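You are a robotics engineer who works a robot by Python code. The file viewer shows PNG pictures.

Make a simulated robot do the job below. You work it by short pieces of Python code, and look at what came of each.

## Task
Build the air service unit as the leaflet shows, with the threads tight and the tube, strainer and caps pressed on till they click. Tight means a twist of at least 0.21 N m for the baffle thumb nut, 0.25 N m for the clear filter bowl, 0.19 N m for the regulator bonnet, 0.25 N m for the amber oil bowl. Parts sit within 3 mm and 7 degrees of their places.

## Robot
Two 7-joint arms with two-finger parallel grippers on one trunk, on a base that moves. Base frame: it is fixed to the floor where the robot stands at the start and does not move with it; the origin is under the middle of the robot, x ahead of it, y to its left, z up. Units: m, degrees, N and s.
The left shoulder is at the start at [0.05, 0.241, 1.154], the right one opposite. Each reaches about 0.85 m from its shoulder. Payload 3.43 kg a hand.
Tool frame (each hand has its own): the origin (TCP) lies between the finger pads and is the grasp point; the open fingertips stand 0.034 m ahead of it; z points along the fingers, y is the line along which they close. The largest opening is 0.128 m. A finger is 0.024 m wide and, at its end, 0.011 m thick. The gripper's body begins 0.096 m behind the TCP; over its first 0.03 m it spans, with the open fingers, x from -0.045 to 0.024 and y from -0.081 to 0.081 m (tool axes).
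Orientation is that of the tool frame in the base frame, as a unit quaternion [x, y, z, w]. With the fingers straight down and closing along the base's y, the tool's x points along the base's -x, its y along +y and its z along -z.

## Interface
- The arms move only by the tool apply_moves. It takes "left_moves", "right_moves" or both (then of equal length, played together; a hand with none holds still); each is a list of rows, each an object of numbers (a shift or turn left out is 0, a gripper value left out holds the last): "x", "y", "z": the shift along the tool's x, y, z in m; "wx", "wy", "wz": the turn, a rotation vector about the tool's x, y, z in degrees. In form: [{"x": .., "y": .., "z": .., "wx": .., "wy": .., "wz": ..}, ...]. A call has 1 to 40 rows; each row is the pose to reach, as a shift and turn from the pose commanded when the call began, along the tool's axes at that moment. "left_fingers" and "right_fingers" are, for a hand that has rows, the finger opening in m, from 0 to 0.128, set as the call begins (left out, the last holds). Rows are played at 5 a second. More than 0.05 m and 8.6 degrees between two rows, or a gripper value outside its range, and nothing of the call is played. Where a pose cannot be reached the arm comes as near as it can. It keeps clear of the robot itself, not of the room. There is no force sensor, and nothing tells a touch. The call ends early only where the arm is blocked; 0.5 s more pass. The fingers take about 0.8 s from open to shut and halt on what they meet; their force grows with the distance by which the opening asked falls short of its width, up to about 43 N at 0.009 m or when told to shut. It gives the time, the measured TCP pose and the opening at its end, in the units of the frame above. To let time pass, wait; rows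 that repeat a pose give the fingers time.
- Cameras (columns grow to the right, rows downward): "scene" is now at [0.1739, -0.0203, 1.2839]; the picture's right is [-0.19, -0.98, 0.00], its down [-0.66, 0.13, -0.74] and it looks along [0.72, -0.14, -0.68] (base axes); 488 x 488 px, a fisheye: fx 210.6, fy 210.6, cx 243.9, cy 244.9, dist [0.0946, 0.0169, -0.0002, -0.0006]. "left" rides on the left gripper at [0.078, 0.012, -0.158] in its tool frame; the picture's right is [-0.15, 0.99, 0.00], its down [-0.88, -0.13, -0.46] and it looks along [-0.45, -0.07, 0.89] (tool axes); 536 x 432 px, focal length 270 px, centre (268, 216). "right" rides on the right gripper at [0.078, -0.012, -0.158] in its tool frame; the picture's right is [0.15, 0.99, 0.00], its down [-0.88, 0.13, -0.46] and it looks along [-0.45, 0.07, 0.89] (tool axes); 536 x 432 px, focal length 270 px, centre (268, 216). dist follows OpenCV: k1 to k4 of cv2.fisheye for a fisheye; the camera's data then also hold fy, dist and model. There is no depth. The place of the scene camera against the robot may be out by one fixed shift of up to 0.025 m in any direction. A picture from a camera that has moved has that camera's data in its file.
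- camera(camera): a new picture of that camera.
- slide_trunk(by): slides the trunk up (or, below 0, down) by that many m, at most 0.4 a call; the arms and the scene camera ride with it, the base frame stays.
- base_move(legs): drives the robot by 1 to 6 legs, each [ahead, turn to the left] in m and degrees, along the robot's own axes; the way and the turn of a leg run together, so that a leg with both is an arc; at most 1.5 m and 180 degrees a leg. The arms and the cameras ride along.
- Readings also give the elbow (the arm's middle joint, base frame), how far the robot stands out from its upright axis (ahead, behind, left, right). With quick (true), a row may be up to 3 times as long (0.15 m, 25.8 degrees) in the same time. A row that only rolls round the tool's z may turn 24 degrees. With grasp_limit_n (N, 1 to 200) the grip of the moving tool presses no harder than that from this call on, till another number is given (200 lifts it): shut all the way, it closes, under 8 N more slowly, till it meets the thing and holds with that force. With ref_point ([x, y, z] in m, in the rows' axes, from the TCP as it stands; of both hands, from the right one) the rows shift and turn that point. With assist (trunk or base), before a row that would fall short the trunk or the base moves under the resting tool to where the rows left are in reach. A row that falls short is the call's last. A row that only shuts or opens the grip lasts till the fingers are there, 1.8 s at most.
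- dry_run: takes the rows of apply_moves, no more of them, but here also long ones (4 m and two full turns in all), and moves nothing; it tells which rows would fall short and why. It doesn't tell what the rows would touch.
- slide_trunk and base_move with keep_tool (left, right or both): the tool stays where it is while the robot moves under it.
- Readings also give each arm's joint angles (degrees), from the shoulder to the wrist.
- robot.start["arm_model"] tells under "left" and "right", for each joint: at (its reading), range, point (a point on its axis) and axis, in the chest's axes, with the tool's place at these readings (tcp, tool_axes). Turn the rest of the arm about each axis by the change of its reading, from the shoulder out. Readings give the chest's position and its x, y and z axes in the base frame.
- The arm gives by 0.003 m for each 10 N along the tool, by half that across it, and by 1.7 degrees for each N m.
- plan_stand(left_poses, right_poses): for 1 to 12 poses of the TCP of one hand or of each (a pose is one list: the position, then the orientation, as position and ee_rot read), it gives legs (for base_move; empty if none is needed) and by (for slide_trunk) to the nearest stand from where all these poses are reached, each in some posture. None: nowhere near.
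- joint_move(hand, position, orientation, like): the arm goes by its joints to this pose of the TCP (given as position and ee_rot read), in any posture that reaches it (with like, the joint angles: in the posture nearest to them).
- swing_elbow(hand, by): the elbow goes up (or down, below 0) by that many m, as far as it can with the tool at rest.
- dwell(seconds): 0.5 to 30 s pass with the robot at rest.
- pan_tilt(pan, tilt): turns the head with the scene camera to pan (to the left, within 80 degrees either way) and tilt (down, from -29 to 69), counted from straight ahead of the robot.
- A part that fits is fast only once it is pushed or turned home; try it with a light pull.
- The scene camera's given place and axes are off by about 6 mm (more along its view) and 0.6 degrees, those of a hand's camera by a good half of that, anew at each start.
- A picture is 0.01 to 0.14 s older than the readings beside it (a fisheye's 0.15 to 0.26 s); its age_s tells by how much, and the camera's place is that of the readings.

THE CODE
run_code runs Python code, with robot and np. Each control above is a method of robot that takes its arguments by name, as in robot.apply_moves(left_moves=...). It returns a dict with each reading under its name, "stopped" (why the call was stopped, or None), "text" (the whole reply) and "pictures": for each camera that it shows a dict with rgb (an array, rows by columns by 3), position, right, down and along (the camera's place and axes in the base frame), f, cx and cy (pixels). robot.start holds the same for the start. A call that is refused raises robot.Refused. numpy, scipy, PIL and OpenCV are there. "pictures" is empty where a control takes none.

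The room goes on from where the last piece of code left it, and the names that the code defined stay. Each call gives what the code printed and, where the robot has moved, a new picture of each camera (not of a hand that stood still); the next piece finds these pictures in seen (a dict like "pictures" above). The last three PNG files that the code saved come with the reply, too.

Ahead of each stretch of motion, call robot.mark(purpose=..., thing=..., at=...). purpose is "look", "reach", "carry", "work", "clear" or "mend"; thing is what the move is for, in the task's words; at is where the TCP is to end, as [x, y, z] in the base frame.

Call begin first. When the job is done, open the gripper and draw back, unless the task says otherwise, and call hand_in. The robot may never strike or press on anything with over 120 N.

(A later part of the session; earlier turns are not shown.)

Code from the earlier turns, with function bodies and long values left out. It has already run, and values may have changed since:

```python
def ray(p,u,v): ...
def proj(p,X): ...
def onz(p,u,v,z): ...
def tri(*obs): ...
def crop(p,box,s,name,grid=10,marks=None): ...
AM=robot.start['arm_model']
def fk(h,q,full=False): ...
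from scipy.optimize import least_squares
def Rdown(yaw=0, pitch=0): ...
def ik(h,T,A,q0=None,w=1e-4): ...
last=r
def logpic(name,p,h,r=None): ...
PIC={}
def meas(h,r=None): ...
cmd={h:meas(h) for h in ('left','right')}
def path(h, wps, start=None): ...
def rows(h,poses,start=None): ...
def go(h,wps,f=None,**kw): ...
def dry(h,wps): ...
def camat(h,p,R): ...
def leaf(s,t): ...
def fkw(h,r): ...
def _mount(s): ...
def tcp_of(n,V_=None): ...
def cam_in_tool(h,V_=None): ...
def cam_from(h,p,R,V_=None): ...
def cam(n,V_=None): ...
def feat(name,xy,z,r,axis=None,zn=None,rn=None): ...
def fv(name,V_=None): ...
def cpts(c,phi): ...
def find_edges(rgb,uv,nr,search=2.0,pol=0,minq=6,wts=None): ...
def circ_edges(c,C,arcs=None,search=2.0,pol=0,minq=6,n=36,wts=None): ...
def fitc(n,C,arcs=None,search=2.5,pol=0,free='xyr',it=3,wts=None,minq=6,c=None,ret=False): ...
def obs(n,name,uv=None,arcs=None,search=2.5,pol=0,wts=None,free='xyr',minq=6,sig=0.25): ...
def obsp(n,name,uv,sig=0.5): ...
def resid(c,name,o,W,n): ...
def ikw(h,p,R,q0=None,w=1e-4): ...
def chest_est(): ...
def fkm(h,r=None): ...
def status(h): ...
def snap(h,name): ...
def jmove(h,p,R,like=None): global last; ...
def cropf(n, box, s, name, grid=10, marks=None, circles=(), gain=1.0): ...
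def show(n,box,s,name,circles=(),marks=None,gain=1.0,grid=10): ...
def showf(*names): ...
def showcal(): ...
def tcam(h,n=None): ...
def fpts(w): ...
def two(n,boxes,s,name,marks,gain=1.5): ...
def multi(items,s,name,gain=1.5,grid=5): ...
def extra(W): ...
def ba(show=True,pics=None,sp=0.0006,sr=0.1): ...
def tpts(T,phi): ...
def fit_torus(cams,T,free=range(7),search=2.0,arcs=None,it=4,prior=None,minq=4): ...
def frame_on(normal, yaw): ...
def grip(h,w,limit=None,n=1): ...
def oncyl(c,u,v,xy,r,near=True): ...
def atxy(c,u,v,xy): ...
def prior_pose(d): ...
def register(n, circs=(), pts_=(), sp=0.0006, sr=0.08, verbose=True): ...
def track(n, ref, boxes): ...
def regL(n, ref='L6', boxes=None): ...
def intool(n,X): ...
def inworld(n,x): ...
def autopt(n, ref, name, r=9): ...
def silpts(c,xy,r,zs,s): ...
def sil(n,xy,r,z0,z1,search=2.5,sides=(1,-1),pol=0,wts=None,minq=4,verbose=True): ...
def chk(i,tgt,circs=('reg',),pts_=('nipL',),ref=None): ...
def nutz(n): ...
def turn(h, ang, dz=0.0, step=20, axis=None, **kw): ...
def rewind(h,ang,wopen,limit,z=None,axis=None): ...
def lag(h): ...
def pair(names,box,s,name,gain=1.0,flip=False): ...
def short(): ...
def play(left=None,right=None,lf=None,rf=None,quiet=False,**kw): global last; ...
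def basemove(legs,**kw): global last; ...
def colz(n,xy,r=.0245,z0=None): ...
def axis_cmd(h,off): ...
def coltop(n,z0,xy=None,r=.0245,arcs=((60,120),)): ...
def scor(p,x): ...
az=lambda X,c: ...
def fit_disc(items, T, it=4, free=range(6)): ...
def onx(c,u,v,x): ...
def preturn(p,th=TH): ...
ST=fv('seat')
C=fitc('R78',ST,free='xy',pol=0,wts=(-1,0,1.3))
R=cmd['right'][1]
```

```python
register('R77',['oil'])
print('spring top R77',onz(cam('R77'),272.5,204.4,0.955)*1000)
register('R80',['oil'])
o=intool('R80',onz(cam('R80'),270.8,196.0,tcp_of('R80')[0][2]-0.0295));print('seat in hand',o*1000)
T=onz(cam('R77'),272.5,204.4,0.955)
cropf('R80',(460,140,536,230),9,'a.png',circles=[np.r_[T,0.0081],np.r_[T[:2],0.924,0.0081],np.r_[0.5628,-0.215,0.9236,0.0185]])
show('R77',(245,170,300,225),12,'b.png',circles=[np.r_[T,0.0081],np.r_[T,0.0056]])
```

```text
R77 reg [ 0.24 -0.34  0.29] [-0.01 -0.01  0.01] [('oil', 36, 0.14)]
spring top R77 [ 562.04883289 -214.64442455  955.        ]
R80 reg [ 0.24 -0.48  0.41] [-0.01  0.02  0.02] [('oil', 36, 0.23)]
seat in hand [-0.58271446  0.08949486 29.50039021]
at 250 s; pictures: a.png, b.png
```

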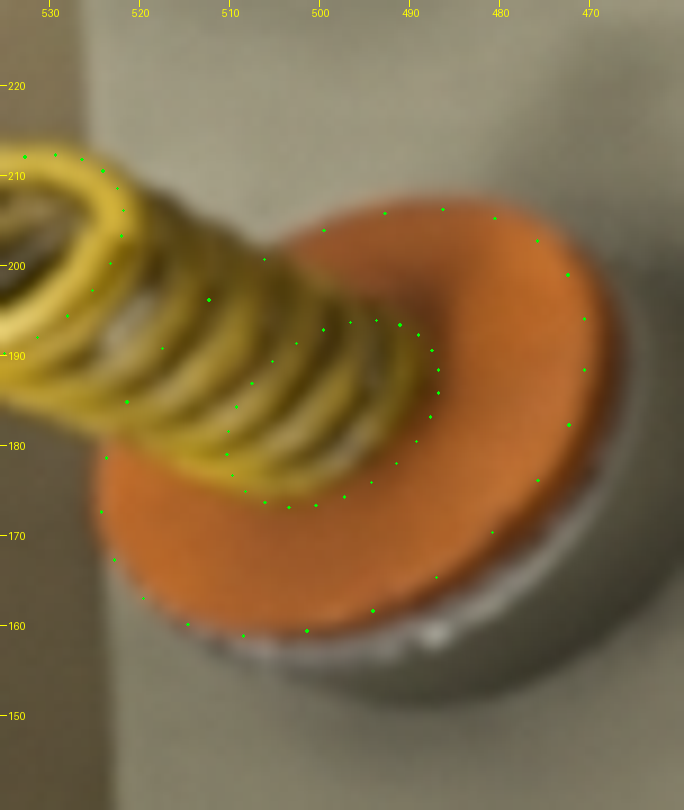

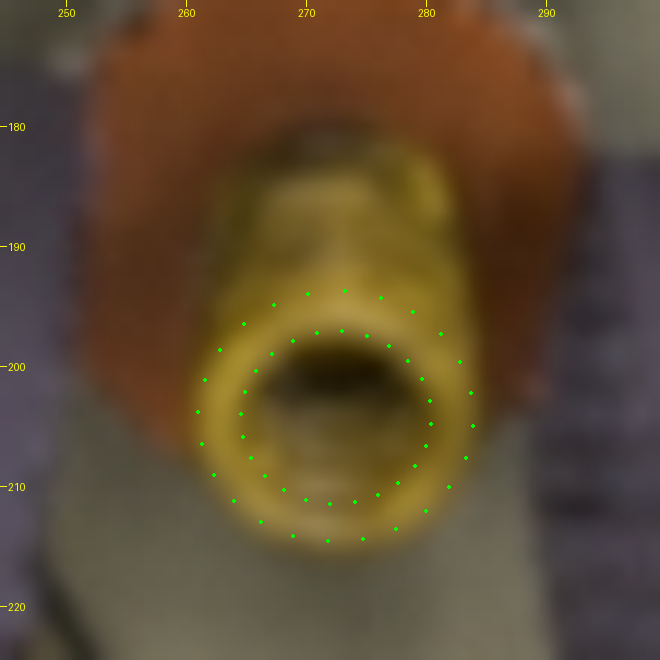

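```python
R=cmd['right'][1]
go('right',[((0.70,-0.273,0.995),R,0.15),((0.585,-0.224,1.022),R,0.2),((0.5622,-0.2148,1.011),R,0.07)])
snap('right','R81');register('R81',['oil'])
p,Rm=tcp_of('R81');print(p*1000,inworld('R81',[o[0],o[1],0.05])*1000)
show('R81',(235,140,305,220),9,'a.png',circles=[np.r_[0.5628,-0.215,0.9236,0.0185],np.r_[0.5622,-0.2144,0.955,0.0081]],gain=1.2)
```

```text
right t 251.9 cmd [ 0.5622 -0.2148  1.011 ] read-cmd [-0.3  1.5 -0.7] [ 0.05  0.15 -0.08] fk-cmd [-0.4  0.8  0.7] [ 0.03  0.01 -0.16] w 0.0208 j [119.4, 36.1, -99.9, 126.9, 113.7, -82.5, 33.2] cz 1.1532
R81 reg [-0.18 -0.44  0.36] [-0.02  0.   -0.  ] [('oil', 36, 0.21)]
[ 561.55709126 -214.32907847 1011.43315207] [ 561.78909085 -213.79466565  961.43307063]
at 252 s; pictures: scene, right, a.png
```

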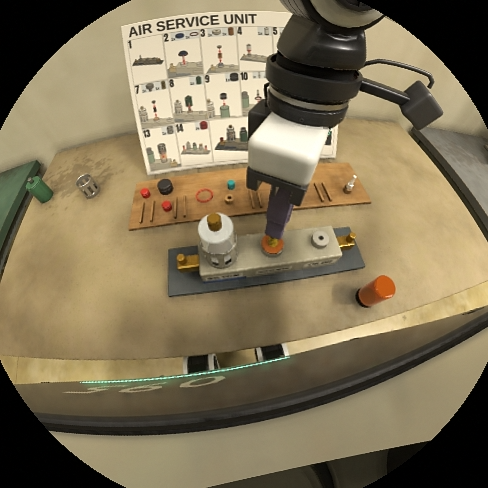

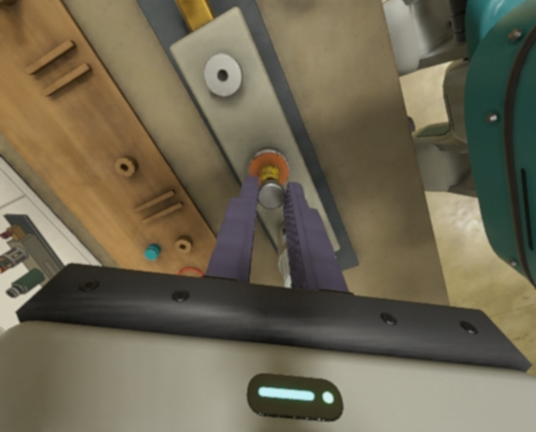

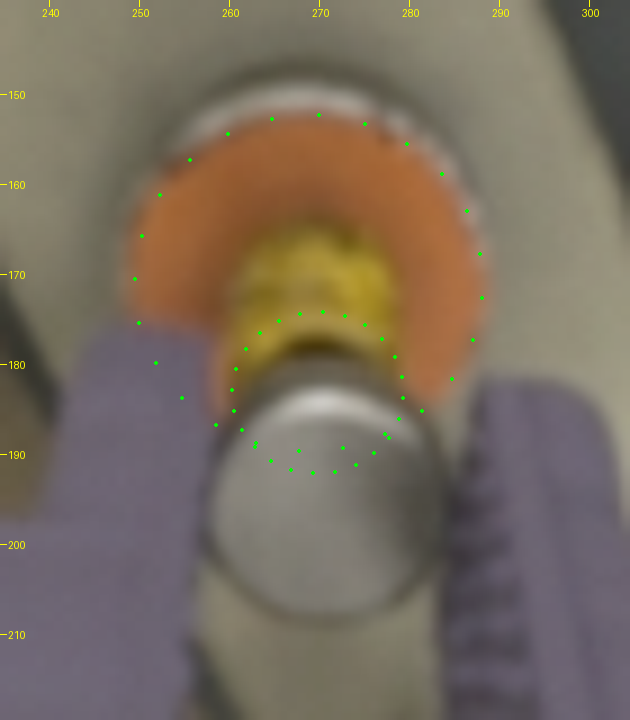

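```python
R=cmd['right'][1]
robot.mark(purpose='carry',thing='grey spring seat',at=[0.5628,-0.2152,0.9925])
go('right',[((0.5628,-0.2152,1.007),R,0.02),((0.5628,-0.2152,0.9925),R,0.025)])
snap('right','R82');register('R82',['oil'])
p,Rm=tcp_of('R82');print(p*1000,inworld('R82',[o[0],o[1],0.0295])*1000)
show('R82',(235,150,305,220),9,'a.png',circles=[np.r_[0.5628,-0.215,0.9236,0.0185],np.r_[0.5622,-0.2144,0.963,0.0098]],gain=1.2)
```

```text
right t 253.4 cmd [ 0.5628 -0.2152  0.9925] read-cmd [ 0.5 -0.1  0.5] [ 0.05  0.15 -0.08] fk-cmd [0.  0.5 1. ] [ 0.07  0.05 -0.06] w 0.0208 j [118.6, 35.9, -102.6, 127.8, 111.3, -80.0, 33.4] cz 1.1523
R82 reg [-0.14 -0.36  0.35] [-0.02  0.   -0.  ] [('oil', 36, 0.17)]
[ 562.83513097 -215.18089431  993.31153026] [ 563.06562696 -214.62790837  963.81172275]
at 253 s; pictures: scene, right, a.png
```

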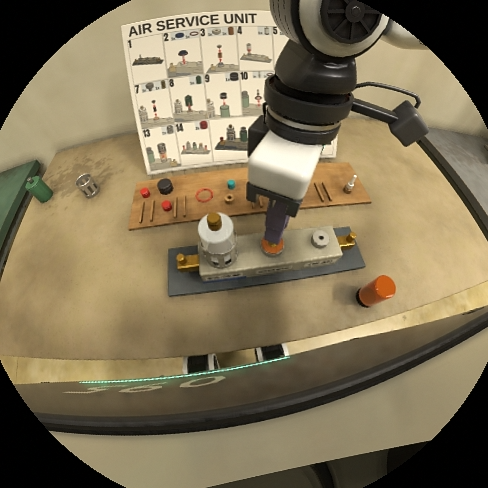

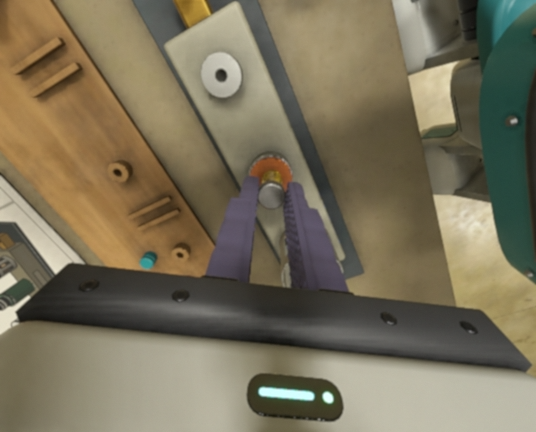

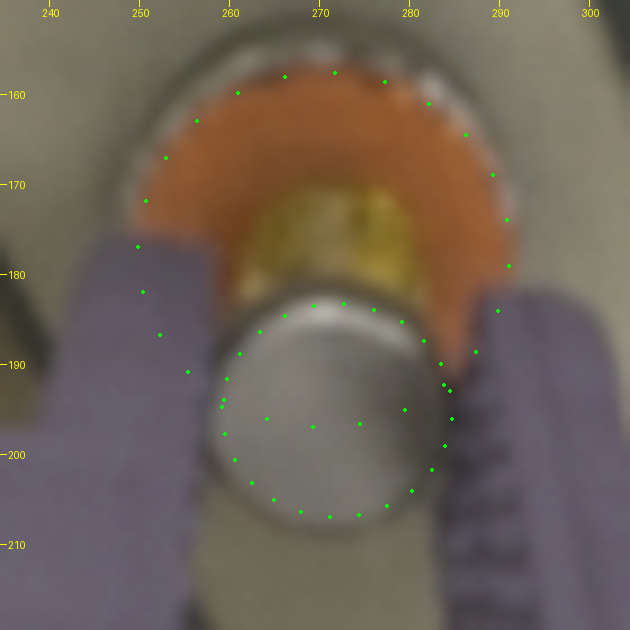

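```python
R=cmd['right'][1]
pk=preturn((0.672,-0.347,0.995))
robot.mark(purpose='clear',thing='grey spring seat',at=[float(x) for x in pk])
grip('right',0.034,200)
snap('right','R83')
wr=[((0.5628,-0.2152,1.018),R,0.08),((0.62,-0.213,1.025),Rdown(60,15),0.15),(pk,Rdown(77,55),0.2)]
dry('right',wr)
go('right',wr)
snap('right','R84')
show('R83',(235,150,305,220),9,'a.png',gain=1.2)
uv=proj(cam('R84'),[0.5628,-0.215,0.94]);print(uv)
```

```text
right t 254.2 cmd [ 0.5628 -0.2152  0.9925] read-cmd [ 0.3  0.1 -0.9] [ 0.05  0.15 -0.08] fk-cmd [-0.   0.4 -0.2] [ 0.05  0.03 -0.07] w 0.0342 j [118.5, 35.9, -102.7, 127.9, 111.1, -79.9, 33.5] cz 1.1522
every row is in reach
right t 256.9 cmd [ 0.723  -0.2121  0.995 ] read-cmd [-0.6  1.5 -1.5] [ 0.11  0.06 -0.14] fk-cmd [-0.8  0.3 -2.3] [ 0.08  0.08 -0.17] w 0.0342 j [85.8, 62.5, -89.3, 110.2, 122.6, -42.0, -44.9] cz 1.1514
[549.74008881 146.19961286]
at 257 s; pictures: scene, right, a.png
```

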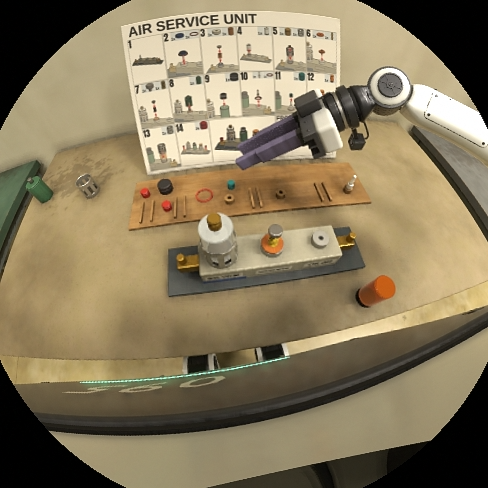

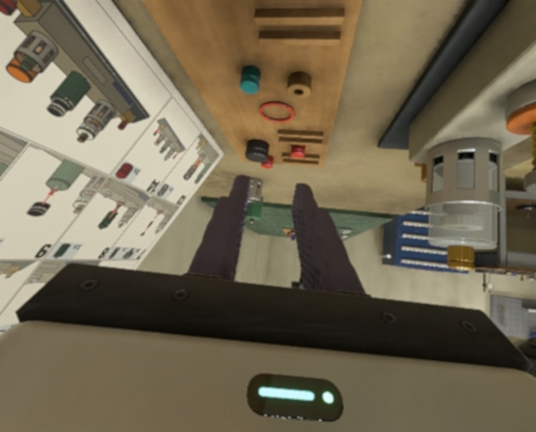

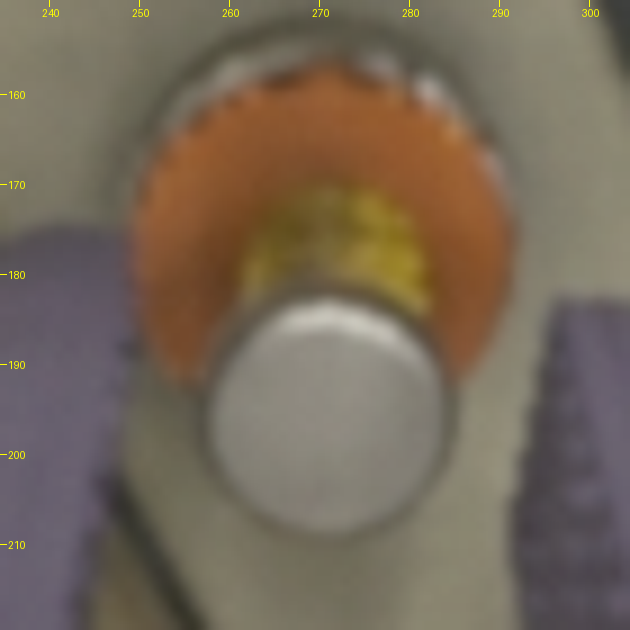

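```python
show('L72',(5,175,115,265),8,'a.png',gain=1.4)
print(onz(cam('L72'),31.5,238.5,0.9335)*1000)
for th in (-15,-17,-19):
    for z in (0.92,0.96):
        p=preturn((0.877,0.401,z),th)
        c_,A_=chest_est()
        q,e,ea=ik('left',A_.inv().apply(p-c_),(A_.inv()*Rdown(30-th)).as_matrix(),last['left_joint angles'])
        print(th,z,q.round(0),round(e*1000,1),round(ea,1))
print(AM['left']['range'])
r=robot.dry_run(left_moves=rows('left',[(preturn((0.877,0.401,0.92),-17),Rdown(47))]));print(r['text'])
r=robot.dry_run(left_moves=rows('left',[(preturn((0.885,0.405,0.92),-17),Rdown(47))]));print(r['text'])
```

```text
[873.63328078 404.12409299 933.5       ]
-15 0.92 [ 94.  59. -99.  33.  96. -89.  18.] 0.0 0.0
-15 0.96 [ 99.  58. -99.  31.  94. -93.  17.] 0.0 0.0
-17 0.92 [  95.   63. -100.   36.   96.  -89.   19.] 0.0 0.0
-17 0.96 [ 100.   63. -100.   35.   93.  -93.   18.] 0.0 0.0
-19 0.92 [  96.   68. -101.   40.   95.  -88.   20.] 0.0 0.0
-19 0.96 [ 101.   67. -100.   39.   93.  -94.   19.] 0.0 0.0
[[-66.0, 170.0], [-23.0, 147.0], [-147.0, 147.0], [2.0, 144.0], [-164.0, 164.0], [-115.0, 115.0], [-172.0, 172.0]]
every row is in reach
every row is in reach
at 257 s; pictures: scene, a.png
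```

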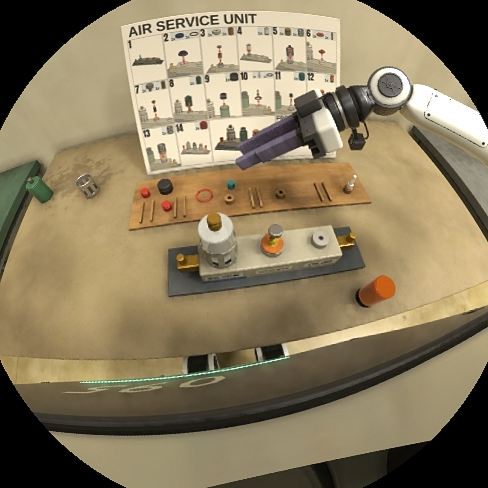

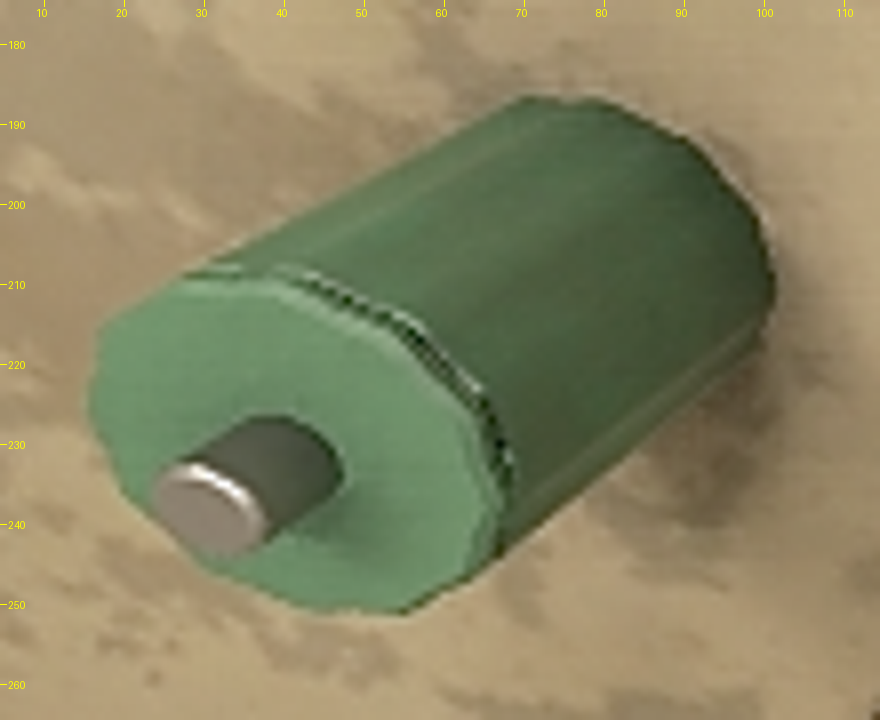

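```python
robot.mark(purpose='reach',thing='green regulator bonnet',at=[0.858,0.391,1.0])
basemove([[0.0,-17.0]])
snap('left','L85');snap('right','R85')
print(cmd)
uv=proj(cam('R85'),[0.5628,-0.215,0.94]);print(uv)
cropf('R85',(int(uv[0])-50,int(uv[1])-50,int(uv[0])+50,int(uv[1])+50),7,'a.png',circles=['reg'])
uv=proj(cam('L85'),[0.874,0.404,0.91]);print(uv)
show('L85',(int(uv[0])-45,int(uv[1])-50,int(uv[0])+45,int(uv[1])+40),9,'b.png',gain=1.3)
```

```text
clock: 258.5
left_position: [0.8547, 0.3963, 1.0001]
left_ee_rot: [-0.26, 0.966, -0.001, -0.001]
left_width: 0.0462
left_joint angles: [107.3, 68.1, -99.7, 46.8, 90.4, -99.0, 24.1]
left_elbow: [0.5601, 0.3454, 1.1871]
right_position: [0.6734, -0.3464, 0.9942]
right_ee_rot: [-0.443, 0.768, 0.232, 0.4]
right_width: 0.0342
right_joint angles: [85.8, 62.5, -89.2, 110.2, 122.6, -42.1, -44.9]
right_elbow: [0.3114, -0.6522, 1.1393]
trunk travel left (down, up): [-0.324, 0.077]
robot x, y, heading: [0.2478, -0.1099, -16.0]
stands out: [0.521, 0.28, 0.712, 0.57]
chest position: [0.2476, -0.1083, 1.1514]
chest axes: [[0.9621, -0.2729, -0.0001], [0.2729, 0.9621, 0.0002], [0.0, -0.0002, 1.0]]
head pan, tilt: [-11.1, 62.0]
{'left': (array([0.85468575, 0.39558302, 0.99970494]), Rotation.from_matrix(array([[-8.65141591e-01, -5.01527559e-01, -3.67992285e-04],
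                            [-5.01525814e-01,  8.65140124e-01, -2.10317313e-03],
                            [ 1.37316418e-03, -1.63498491e-03, -9.99997721e-01]]))), 'right': (array([ 0.6731022 , -0.34521555,  0.993478  ]), Rotation.from_matrix(array([[-0.2866442 , -0.86675043,  0.40814066],
                            [-0.49555516,  0.49873961,  0.71111453],
                            [-0.81991474,  0.00158064, -0.57248347]])))}
[440.27877123 187.04674166]
[266.12311112 194.30795904]
at 259 s; pictures: scene, right, left, a.png, b.png
```

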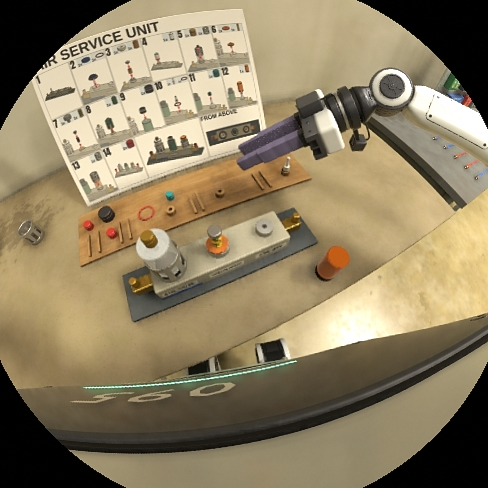

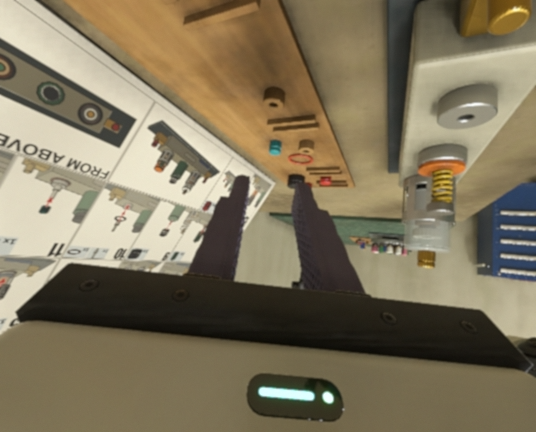

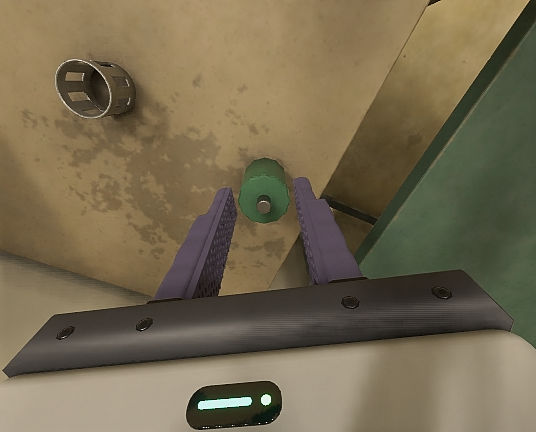

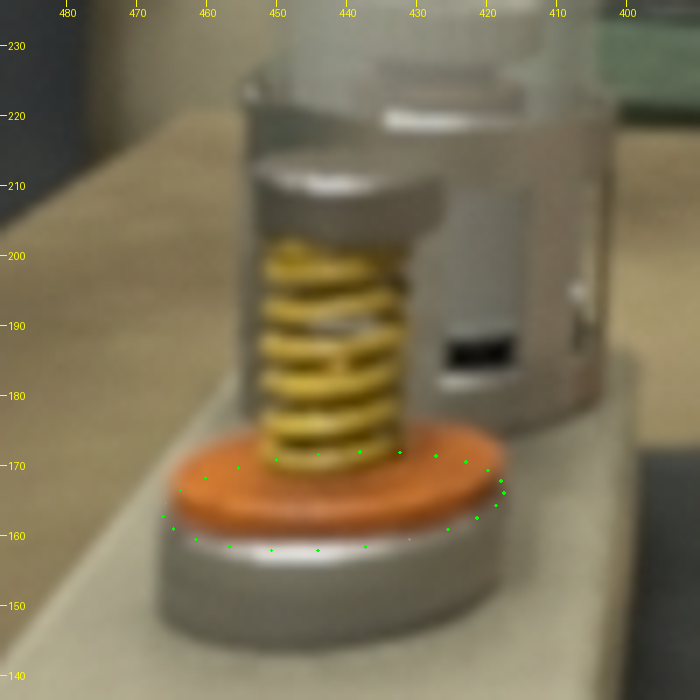

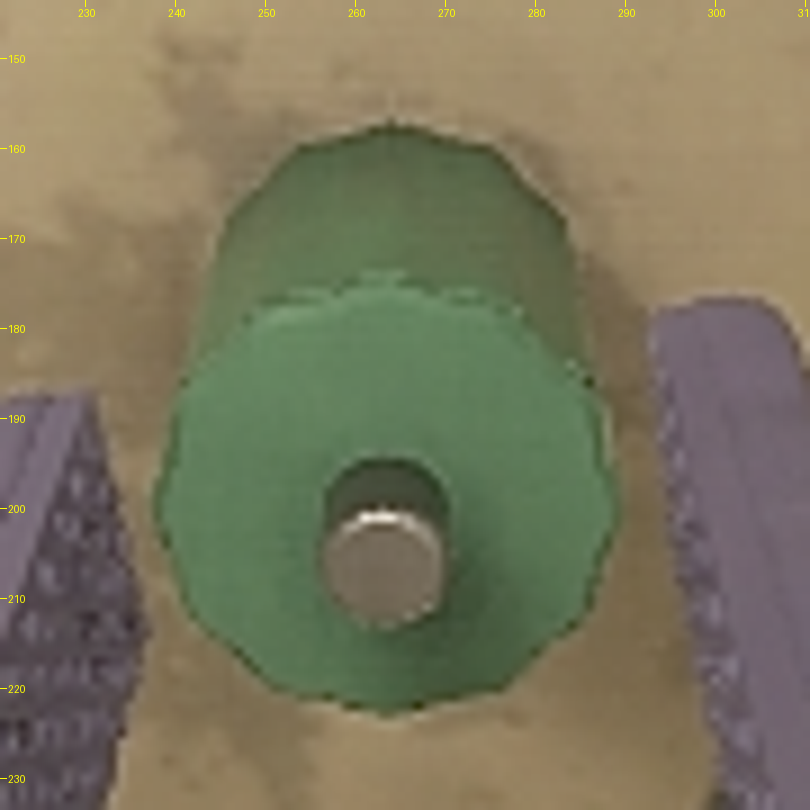

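```python
c85,c72=cam('L85'),cam('L72')
def tri2(obs):
    A=np.zeros((3,3));b=np.zeros(3)
    for c,(u,v) in obs:
        o_,d=ray(c,u,v);d=d/np.linalg.norm(d);M=np.eye(3)-np.outer(d,d);A+=M;b+=M@o_
    X=np.linalg.solve(A,b);return X,[np.round(proj(c,X)-np.array(uv),2) for c,uv in obs]
X,e=tri2([(c85,(263.0,206.6)),(c72,(30.8,238.2))]);print('stem top',X*1000,e)
print('stem r',fitc('L85',np.r_[X,0.006],free='xyr',pol=0,wts=(1,-1,0))*1000)
for z in (0.914,0.917,0.920):
    a,b_,c_=onz(c85,237.5,199.5,z),onz(c85,289.5,199.5,z),onz(c85,263.5,223,z)
    print(z,((a+b_)/2*1000).round(1),np.linalg.norm(a-b_)*1000,np.degrees(np.arctan2(*(a-b_)[1::-1])),np.degrees(np.arctan2(*(c_-(a+b_)/2)[1::-1])))
for uv in [(264,157.2),(253.6,159.8),(275,160),(245.8,167.5),(283,168)]:
    P=onz(c85,*uv,0.853)-np.r_[X[:2],0.853];print(np.linalg.norm(P)*1000,np.degrees(np.arctan2(P[1],P[0])))
```

```text
stem top [878.42614193 402.40270287 930.00074451] [array([-0.36, -0.74]), array([0.19, 0.75])]
stem r [878.42614193 402.40270287 930.00074451   6.        ]
0.914 [878.6 403.  914. ] 51.71722578884299 -68.20661513530591 21.343218567958278
0.917 [877.4 402.6 917. ] 51.08906418457351 -68.20661513530592 21.343218567958324
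0.92 [876.2 402.2 920. ] 50.460902580304065 -68.20661513530584 21.34321856795823
26.208844557350933 -158.8713991249772
25.985254023676784 -131.31904028645124
26.36005822286586 172.22422596538914
25.355436522597394 -101.78472798538569
26.182475002393776 142.5764732672542
at 259 s; pictures: none, as the robot has not moved
```

```python
robot.mark(purpose='reach',thing='green regulator bonnet',at=[0.879,0.4027,0.917])
wl=[((0.879,0.4027,0.972),Rdown(36.5),0.08),((0.879,0.4027,0.917),Rdown(36.5),0.08)]
dry('left',wl)
go('left',wl,f=0.068,grasp_limit_n=200)
snap('left','L86')
print(tcp_of('L86')[0]*1000)
show('L86',(205,150,325,280),7,'a.png',gain=1.3,circles=[np.r_[0.8783,0.4027,0.930,0.006],np.r_[0.8783,0.4027,0.9145,0.026],np.r_[0.8783,0.4027,0.853,0.026]])
```

```text
every row is in reach
left t 260.6 cmd [0.879  0.4027 0.917 ] read-cmd [-1.4 -1.   0.3] [ 0.14 -0.07 -0.14] fk-cmd [-0.8 -1.5 -0.5] [ 0.03 -0.02 -0.09] w 0.0685 j [93.3, 62.7, -97.4, 35.7, 94.5, -88.6, 25.1] cz 1.1514
[878.18208377 401.28109556 917.34435889]
at 261 s; pictures: scene, left, a.png
```

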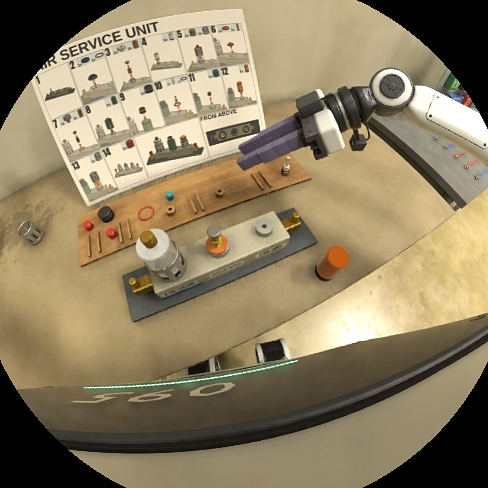

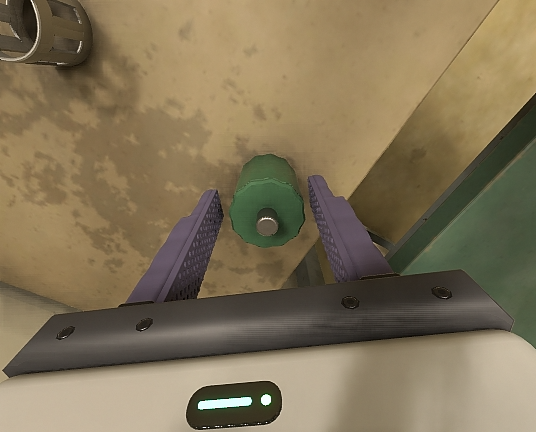

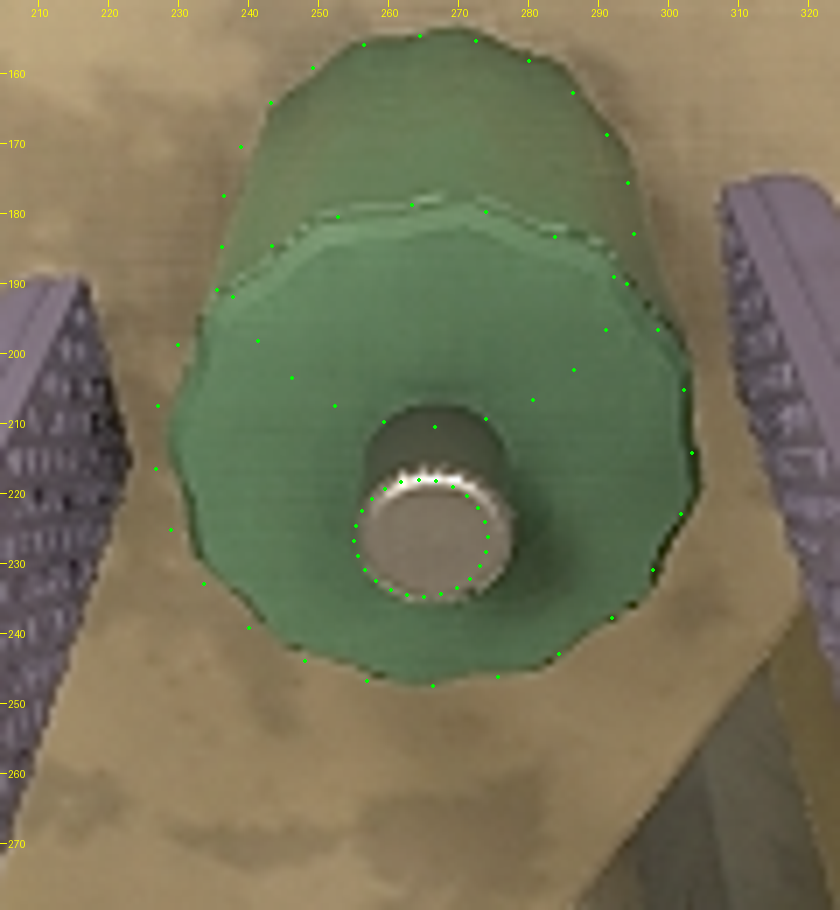

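```python
X,e=tri2([(cam('L86'),(266.4,226.3)),(c85,(263.0,206.6)),(c72,(30.8,238.2))]);print(X*1000,e)
for z in (0.929,0.930,0.931): print(z,intool('L86',onz(cam('L86'),266.4,226.3,z))*1000)
for z in (0.913,0.9145,0.916): print(z,intool('L86',(onz(cam('L86'),228.5,212,z)+onz(cam('L86'),304.6,219,z))/2)*1000)
vs=[(235,192),(249,181),(269,177.5),(290,185),(302.5,200.5),(304.6,219),(297.5,234),(282,244.5),(263,247),(245,241.7),(232.5,229),(228.5,211.5)]
Ps=np.array([onz(cam('L86'),u,v,0.9135) for u,v in vs]);m=Ps.mean(0);print(m*1000,intool('L86',m)*1000,np.linalg.norm(Ps-m,axis=1).round(4),(np.degrees(np.arctan2((Ps-m)[:,1],(Ps-m)[:,0]))%30).round(0))
```

```text
[877.55421321 402.78811396 930.92624259] [array([-1.06,  0.07]), array([ 0.34, -0.97]), array([0.13, 0.86])]
0.929 [ -1.50776305   2.08005958 -11.65355419]
0.93 [ -0.95815019   2.16795759 -12.65401895]
0.931 [ -0.40853734   2.2558556  -13.6544837 ]
0.913 [-1.98999569  2.18971825  4.34692655]
0.9145 [-1.24111464  2.30778713  2.84629263]
0.916 [-0.49223359  2.42585601  1.34565871]
[877.77783605 403.68465594 913.5       ] [-1.09822248  2.17276499  3.8461167 ] [0.0265 0.0267 0.0266 0.0263 0.0261 0.0263 0.0266 0.0265 0.0264 0.0267
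 0.0264 0.0259] [19. 23. 25. 23. 22. 21. 23. 23. 22. 22. 23. 23.]
at 261 s; pictures: none, as the robot has not moved
```

```python
p,R=cmd['left'];p2=p+R.apply([-0.0009,0.0021,0])
play(left=[(p2,R),(p2,R)],lf=0.0,grasp_limit_n=20)
if last['left_width']>0.056: grip('left',0.0,20)
snap('left','L87');print(last['left_width'],tcp_of('L87')[0]*1000)
show('L87',(205,150,325,280),7,'a.png',gain=1.3)
def ikn(h,p,R,q0=None):
    c_,A_=chest_est()
    return ik(h,A_.inv().apply(np.array(p)-c_),(A_.inv()*R).as_matrix(),last[h+'_joint angles'] if q0 is None else q0)
for z in (1.036,0.975):
    print(ikn('left',(0.5629,-0.2153,z),Rdown(55),[105,10,-92,100,100,-85,150]))
```

```text
left t 261.4 cmd [0.8785 0.4049 0.917 ] read-cmd [-1.6 -2.3  1.4] [ 0.14 -0.07 -0.14] fk-cmd [-0.3 -0.9 -0.5] [ 0.03 -0.07  0.  ] w 0.0563 j [93.2, 62.5, -97.3, 34.8, 94.5, -88.6, 24.5] cz 1.1514
left t 261.7 cmd [0.8785 0.4049 0.917 ] read-cmd [-1.6 -2.3  1.5] [ 0.04 -0.11 -0.14] fk-cmd [ 0.  -1.3 -0.2] [-0.04 -0.14 -0.  ] w 0.0512 j [93.2, 62.5, -97.2, 34.8, 94.5, -88.6, 24.5] cz 1.1514
0.0512 [878.14290183 403.38373519 917.87110471]
(array([111.06154892,  11.51536429, -88.00277314, 105.45507399,
       111.54257083, -90.37358917, 165.22085741]), np.float64(4.6858606167869044e-07), np.float64(0.00013715162682324963))
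(array([105.34271583,  11.3444079 , -93.20048355, 108.87385463,
       104.22817253, -85.07919135, 167.33797706]), np.float64(4.988791424817964e-07), np.float64(0.0002035674149023044))
at 262 s; pictures: scene, left, a.png
```

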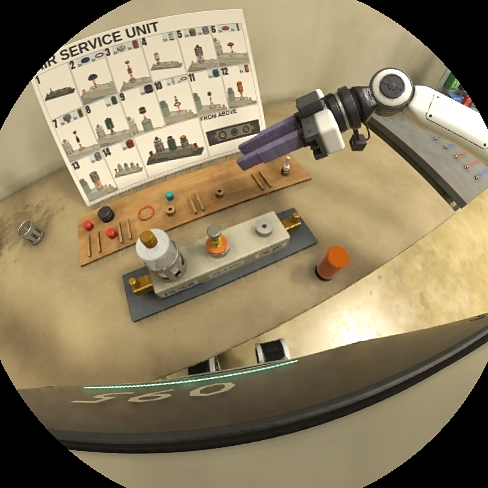

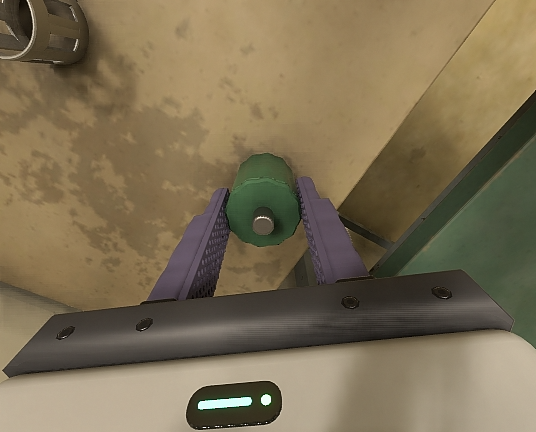

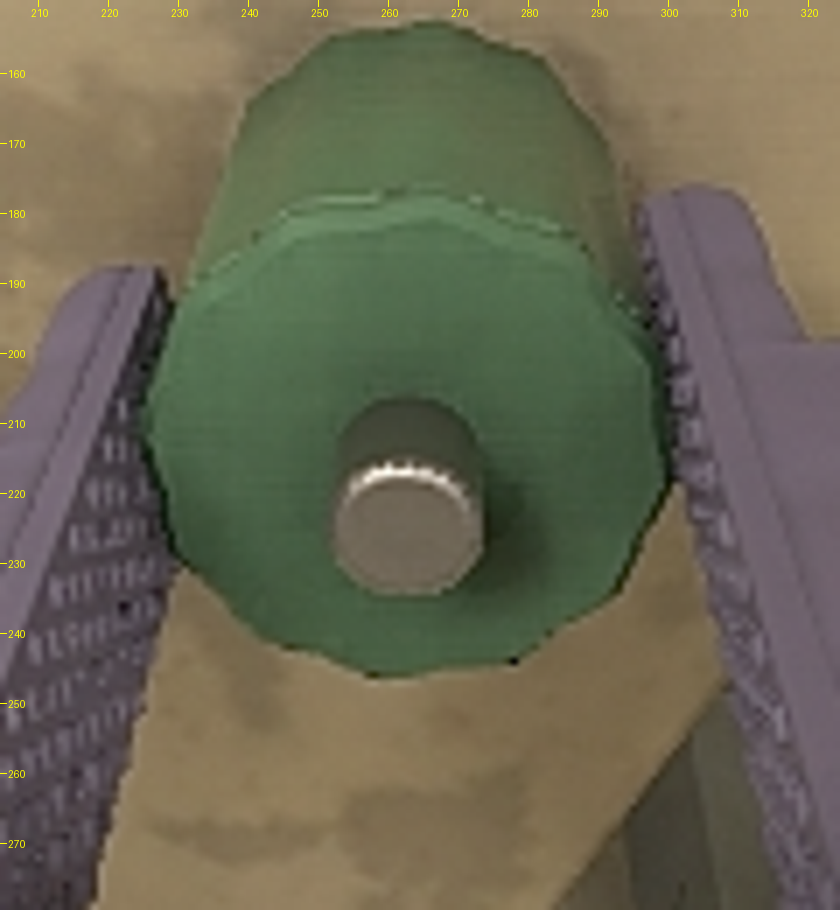

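```python
p,R=cmd['left']
robot.mark(purpose='carry',thing='green regulator bonnet',at=[0.5629,-0.2153,1.036])
wl=[((p[0]-0.003,p[1]-0.002,0.945),R,0.08),((0.83,0.33,1.02),Rdown(38),0.22),((0.70,-0.05,1.045),Rdown(44),0.28),((0.645,-0.195,1.045),Rdown(47),0.22),((0.575,-0.214,1.043),Rdown(48),0.15),((0.5629,-0.2153,1.036),Rdown(48),0.06)]
dry('left',wl)
go('left',wl)
snap('left','L88');snap('right','R88')
cropf('R88',(385,135,500,300),5,'a.png',gain=1.2)
show('L88',(205,130,325,280),6,'b.png',gain=1.3,circles=['reg'])
```

```text
every row is in reach
Traceback (most recent call last):
  File "code129", line 5, in <module>
    go('left',wl)
    ~~^^^^^^^^^^^
  File "code9", line 68, in go
    return play(**{h:path(h,wps),('lf' if h=='left' else 'rf'):f},**kw)
  File "code66", line 14, in play
    last=robot.apply_moves(**a);READ.append(last)
Refused: row 7 steps farther than a row can; nothing moved
at 262 s; pictures: scene
```

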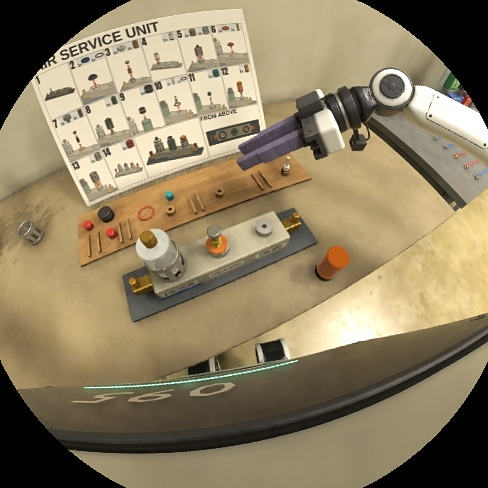

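```python
wl[2]=(wl[2][0],wl[2][1],0.24)
go('left',wl)
snap('left','L88');snap('right','R88')
cropf('R88',(385,135,500,300),5,'a.png',gain=1.2)
show('L88',(205,130,325,280),6,'b.png',gain=1.3,circles=['reg'])
```

```text
left t 266.6 cmd [ 0.5629 -0.2153  1.036 ] read-cmd [-1.8 -1.2  1.3] [-0.1  -0.05  0.16] fk-cmd [-0.9 -0.6  1.3] [-0.11 -0.11  0.15] w 0.0508 j [113.5, 11.5, -90.4, 105.7, 113.2, -87.9, 157.7] cz 1.1534
at 267 s; pictures: scene, left, a.png, b.png
```

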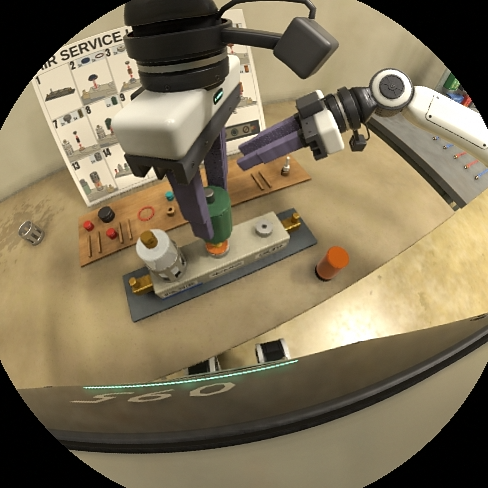

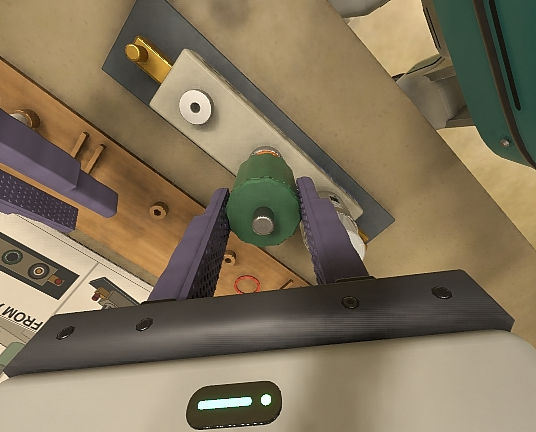

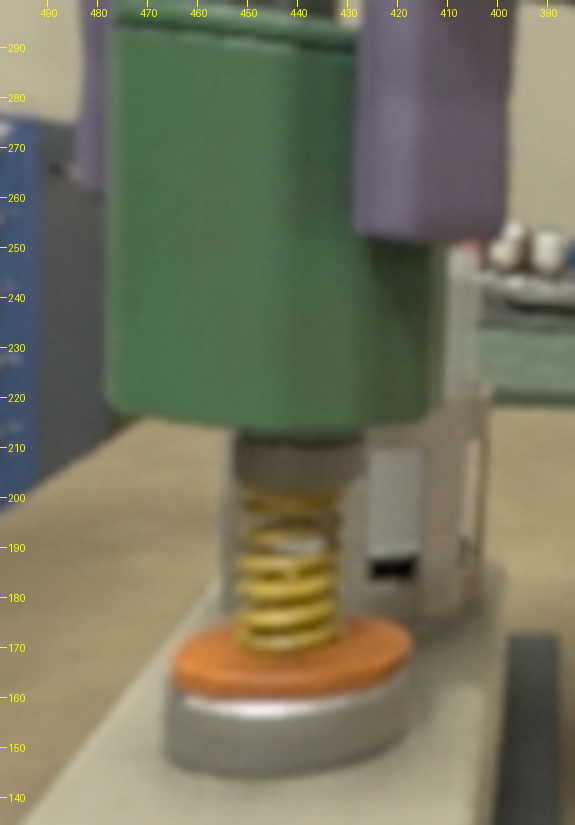

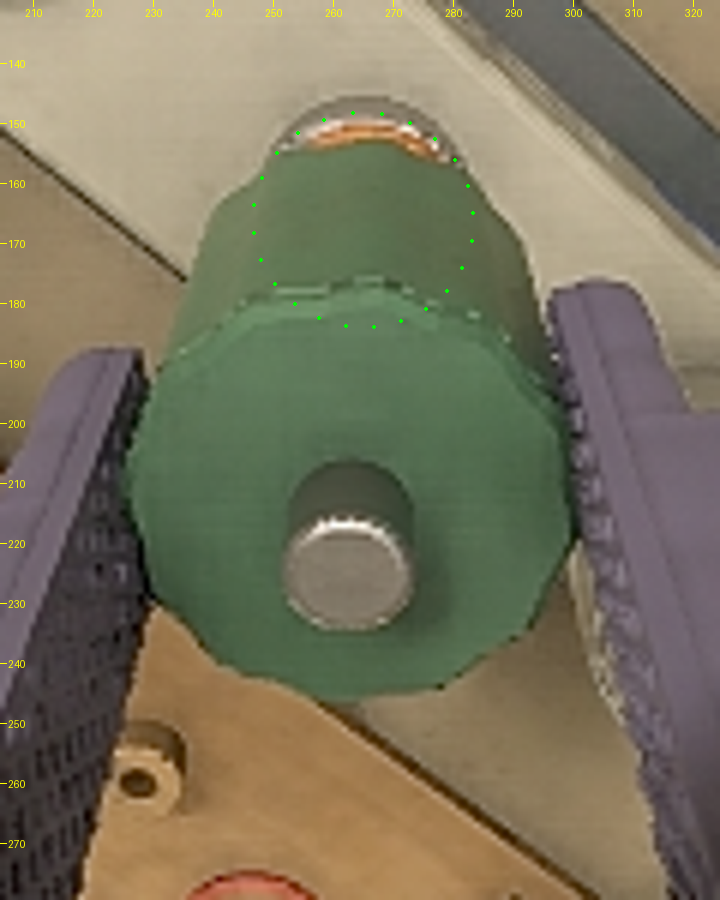

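```python
register('L88',['oil'])
register('R88',['oil'])
pz=tcp_of('L88')[0][2];print('tcp',tcp_of('L88')[0]*1000)
ot=intool('L88',onz(cam('L88'),262.3,225.1,pz+0.0125));print('stem top in tool',ot*1000)
vs=[(264.3,176.5),(285.5,183.5),(298.5,199),(300,217.5),(292.5,234),(278,243.7),(258.5,246),(241,240.5),(228.5,228),(225,210.5)]
def cfit(Ps,r=None):
    s=least_squares(lambda x:np.linalg.norm(Ps[:,:2]-x[:2],axis=1)-(x[2] if r is None else r),np.r_[Ps[:,:2].mean(0),0.026]);return s.x
Ps=np.array([onz(cam('L88'),u,v,pz-0.004) for u,v in vs]);cx_=cfit(Ps);print('top',cx_*1000,intool('L88',np.r_[cx_[:2],pz-0.004])*1000)
Ps=np.array([onz(cam('L87'),u,v,0.853) for u,v in [(239.6,164),(251,155),(266.3,152.3),(281.3,157.3),(290.6,169)]]);cb=cfit(Ps,0.0265);print('bottom',cb*1000,intool('L87',np.r_[cb[:2],0.853])*1000)
sil('R88',(0.562,-0.216),0.0258,pz-0.062,pz-0.040,wts=(-1,2,-1),pol=-1)
sil('R88',(0.5629,-0.2153),0.0195,0.908,0.916)
```

```text
L88 reg [-0.42 -0.54  0.6 ] [-0.03  0.01 -0.01] [('oil', 36, 0.28)]
R88 reg [-0.61 -0.05  0.79] [-0.    0.04  0.01] [('oil', 14, 0.52)]
tcp [ 561.38760728 -216.5648357  1037.88224548]
stem top in tool [  0.17962735  -0.25864333 -12.49920581]
top [ 561.75736468 -216.74211334   26.26213361] [-0.11773177 -0.3827034   4.00097803]
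bottom [877.97385481 402.69537917  26.        ] [ 0.63366722 -0.34849225 64.87094616]
R88 sil [nan nan] r nan across [-0.99 -0.12]
R88 sil [nan nan] r nan across [-0.99 -0.11]
at 267 s; pictures: none, as the robot has not moved
```

```python
sil('R88',(0.562,-0.216),0.0258,pz-0.062,pz-0.040,wts=(1,-2,1),minq=2)
sil('R88',(0.5629,-0.2153),0.0195,0.908,0.916,minq=2)
offB=np.array([0.0003,-0.00035,0.0649])
bb=inworld('L88',offB);print('bottom centre',bb*1000)
RG=np.array([0.5629,-0.2153])
p,R=cmd['left'];d=RG-bb[:2];print(d*1000)
robot.mark(purpose='carry',thing='green regulator bonnet',at=[p[0]+d[0],p[1]+d[1],0.990])
go('left',[((p[0]+d[0]*0.8,p[1]+d[1]*0.8,1.028),R,0.04),((p[0]+d[0]*0.8,p[1]+d[1]*0.8,0.9905),R,0.06)])
snap('left','L89');snap('right','R89');register('L89',['oil'])
print('bottom centre',inworld('L89',offB)*1000)
pz=tcp_of('L89')[0][2]
sil('R89',RG,0.0258,pz-0.062,pz-0.040,wts=(1,-2,1),minq=2);sil('R89',RG,0.0195,0.908,0.916,minq=2)
cropf('R89',(395,135,490,215),8,'a.png',gain=1.2)
```

```text
R88 sil [ 559.43 -216.3 ] r 25.39 across [-0.99 -0.12]
R88 sil [ 561.96 -215.41] r 19.4 across [-0.99 -0.11]
bottom centre [ 561.54817595 -217.1770074   972.98369416]
[1.35182405 1.8770074 ]
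left t 268.1 cmd [ 0.564  -0.2138  0.9905] read-cmd [0.4 0.3 0.1] [0.06 0.15 0.16] fk-cmd [0.2 0.1 0.2] [0.13 0.27 0.16] w 0.0508 j [109.1, 11.7, -94.4, 108.3, 108.0, -83.9, 158.9] cz 1.1534
L89 reg [-0.57 -0.29  1.67] [-0.03  0.   -0.01] [('oil', 36, 0.26)]
bottom centre [ 563.41832763 -214.3794434   927.75168148]
R89 sil [ 562.48 -215.35] r 24.65 across [-0.99 -0.11]
R89 sil [ 563.49 -215.23] r 20.16 across [-0.99 -0.11]
at 268 s; pictures: scene, left, a.png
```

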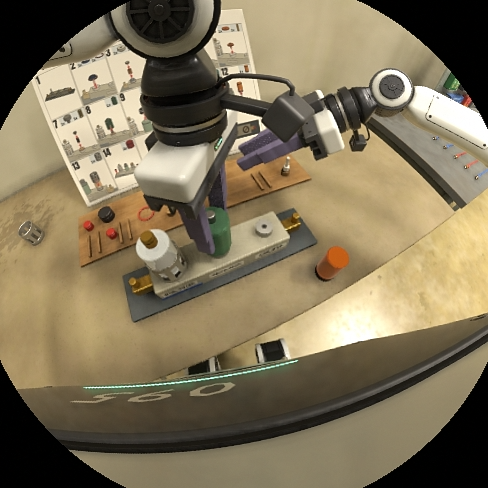

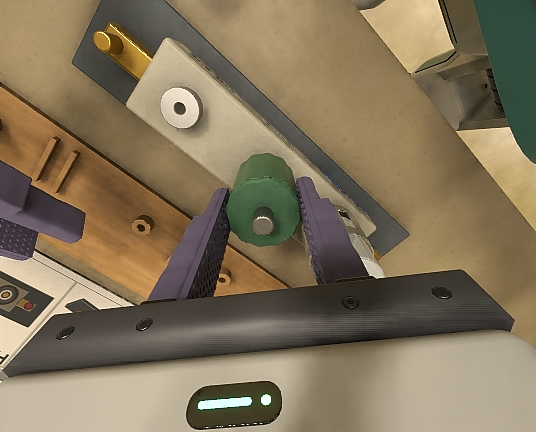

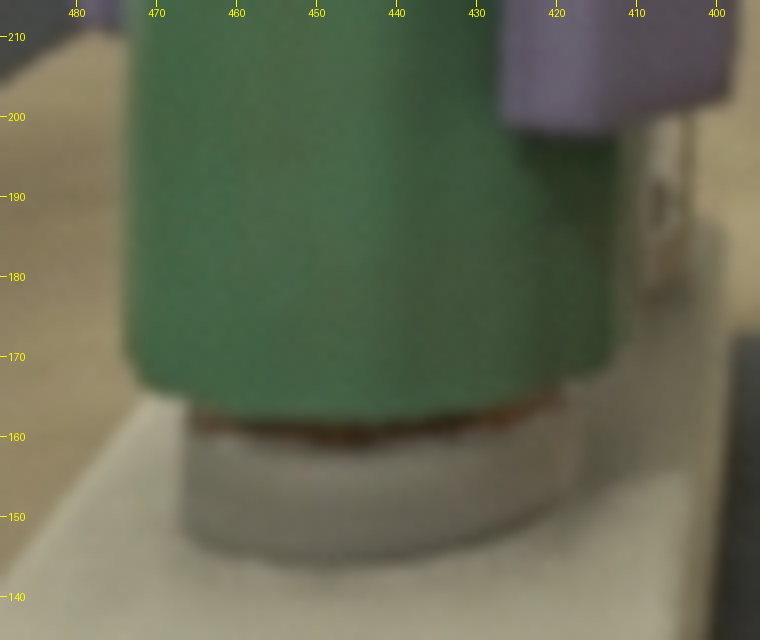

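```python
p,R=cmd['left'];p2=p+[-0.0002,-0.0008,0]
robot.mark(purpose='carry',thing='green regulator bonnet',at=[p2[0],p2[1],0.975])
go('left',[((p2[0],p2[1],0.987),R,0.015),((p2[0],p2[1],0.975),R,0.015)])
snap('left','L90');snap('right','R90');register('L90',['oil'])
print('bottom centre',inworld('L90',offB)*1000)
def botmarks(n,xy,r,zs):
    c=cam(n);v=c['position'][:2]-xy;v=v/np.linalg.norm(v)
    return [proj(c,np.r_[xy+v*r,z]) for z in zs]
register('R90',['oil'])
cropf('R90',(395,125,490,205),8,'a.png',gain=1.2,marks=botmarks('R90',RG,0.026,[0.9063,0.910,0.915,0.920,0.925]))
cropf('R89',(395,125,490,205),8,'b.png',gain=1.2,marks=botmarks('R90',RG,0.026,[0.9063,0.910,0.915,0.920,0.925]))
```

```text
left t 269.6 cmd [ 0.5638 -0.2146  0.975 ] read-cmd [-1.   0.9  3.9] [-0.1  -0.05  0.16] fk-cmd [ 0.3 -0.4  3.4] [-0.    0.09  0.15] w 0.0508 j [108.0, 11.4, -95.5, 108.8, 106.3, -82.7, 159.5] cz 1.1535
L90 reg [-0.56 -0.26  1.64] [-0.03  0.   -0.01] [('oil', 36, 0.24)]
bottom centre [ 563.21388653 -215.43279     914.76275847]
R90 reg [-0.28  0.34  1.18] [ 0.01  0.03 -0.01] [('oil', 13, 0.12)]
at 270 s; pictures: scene, left, a.png, b.png
```

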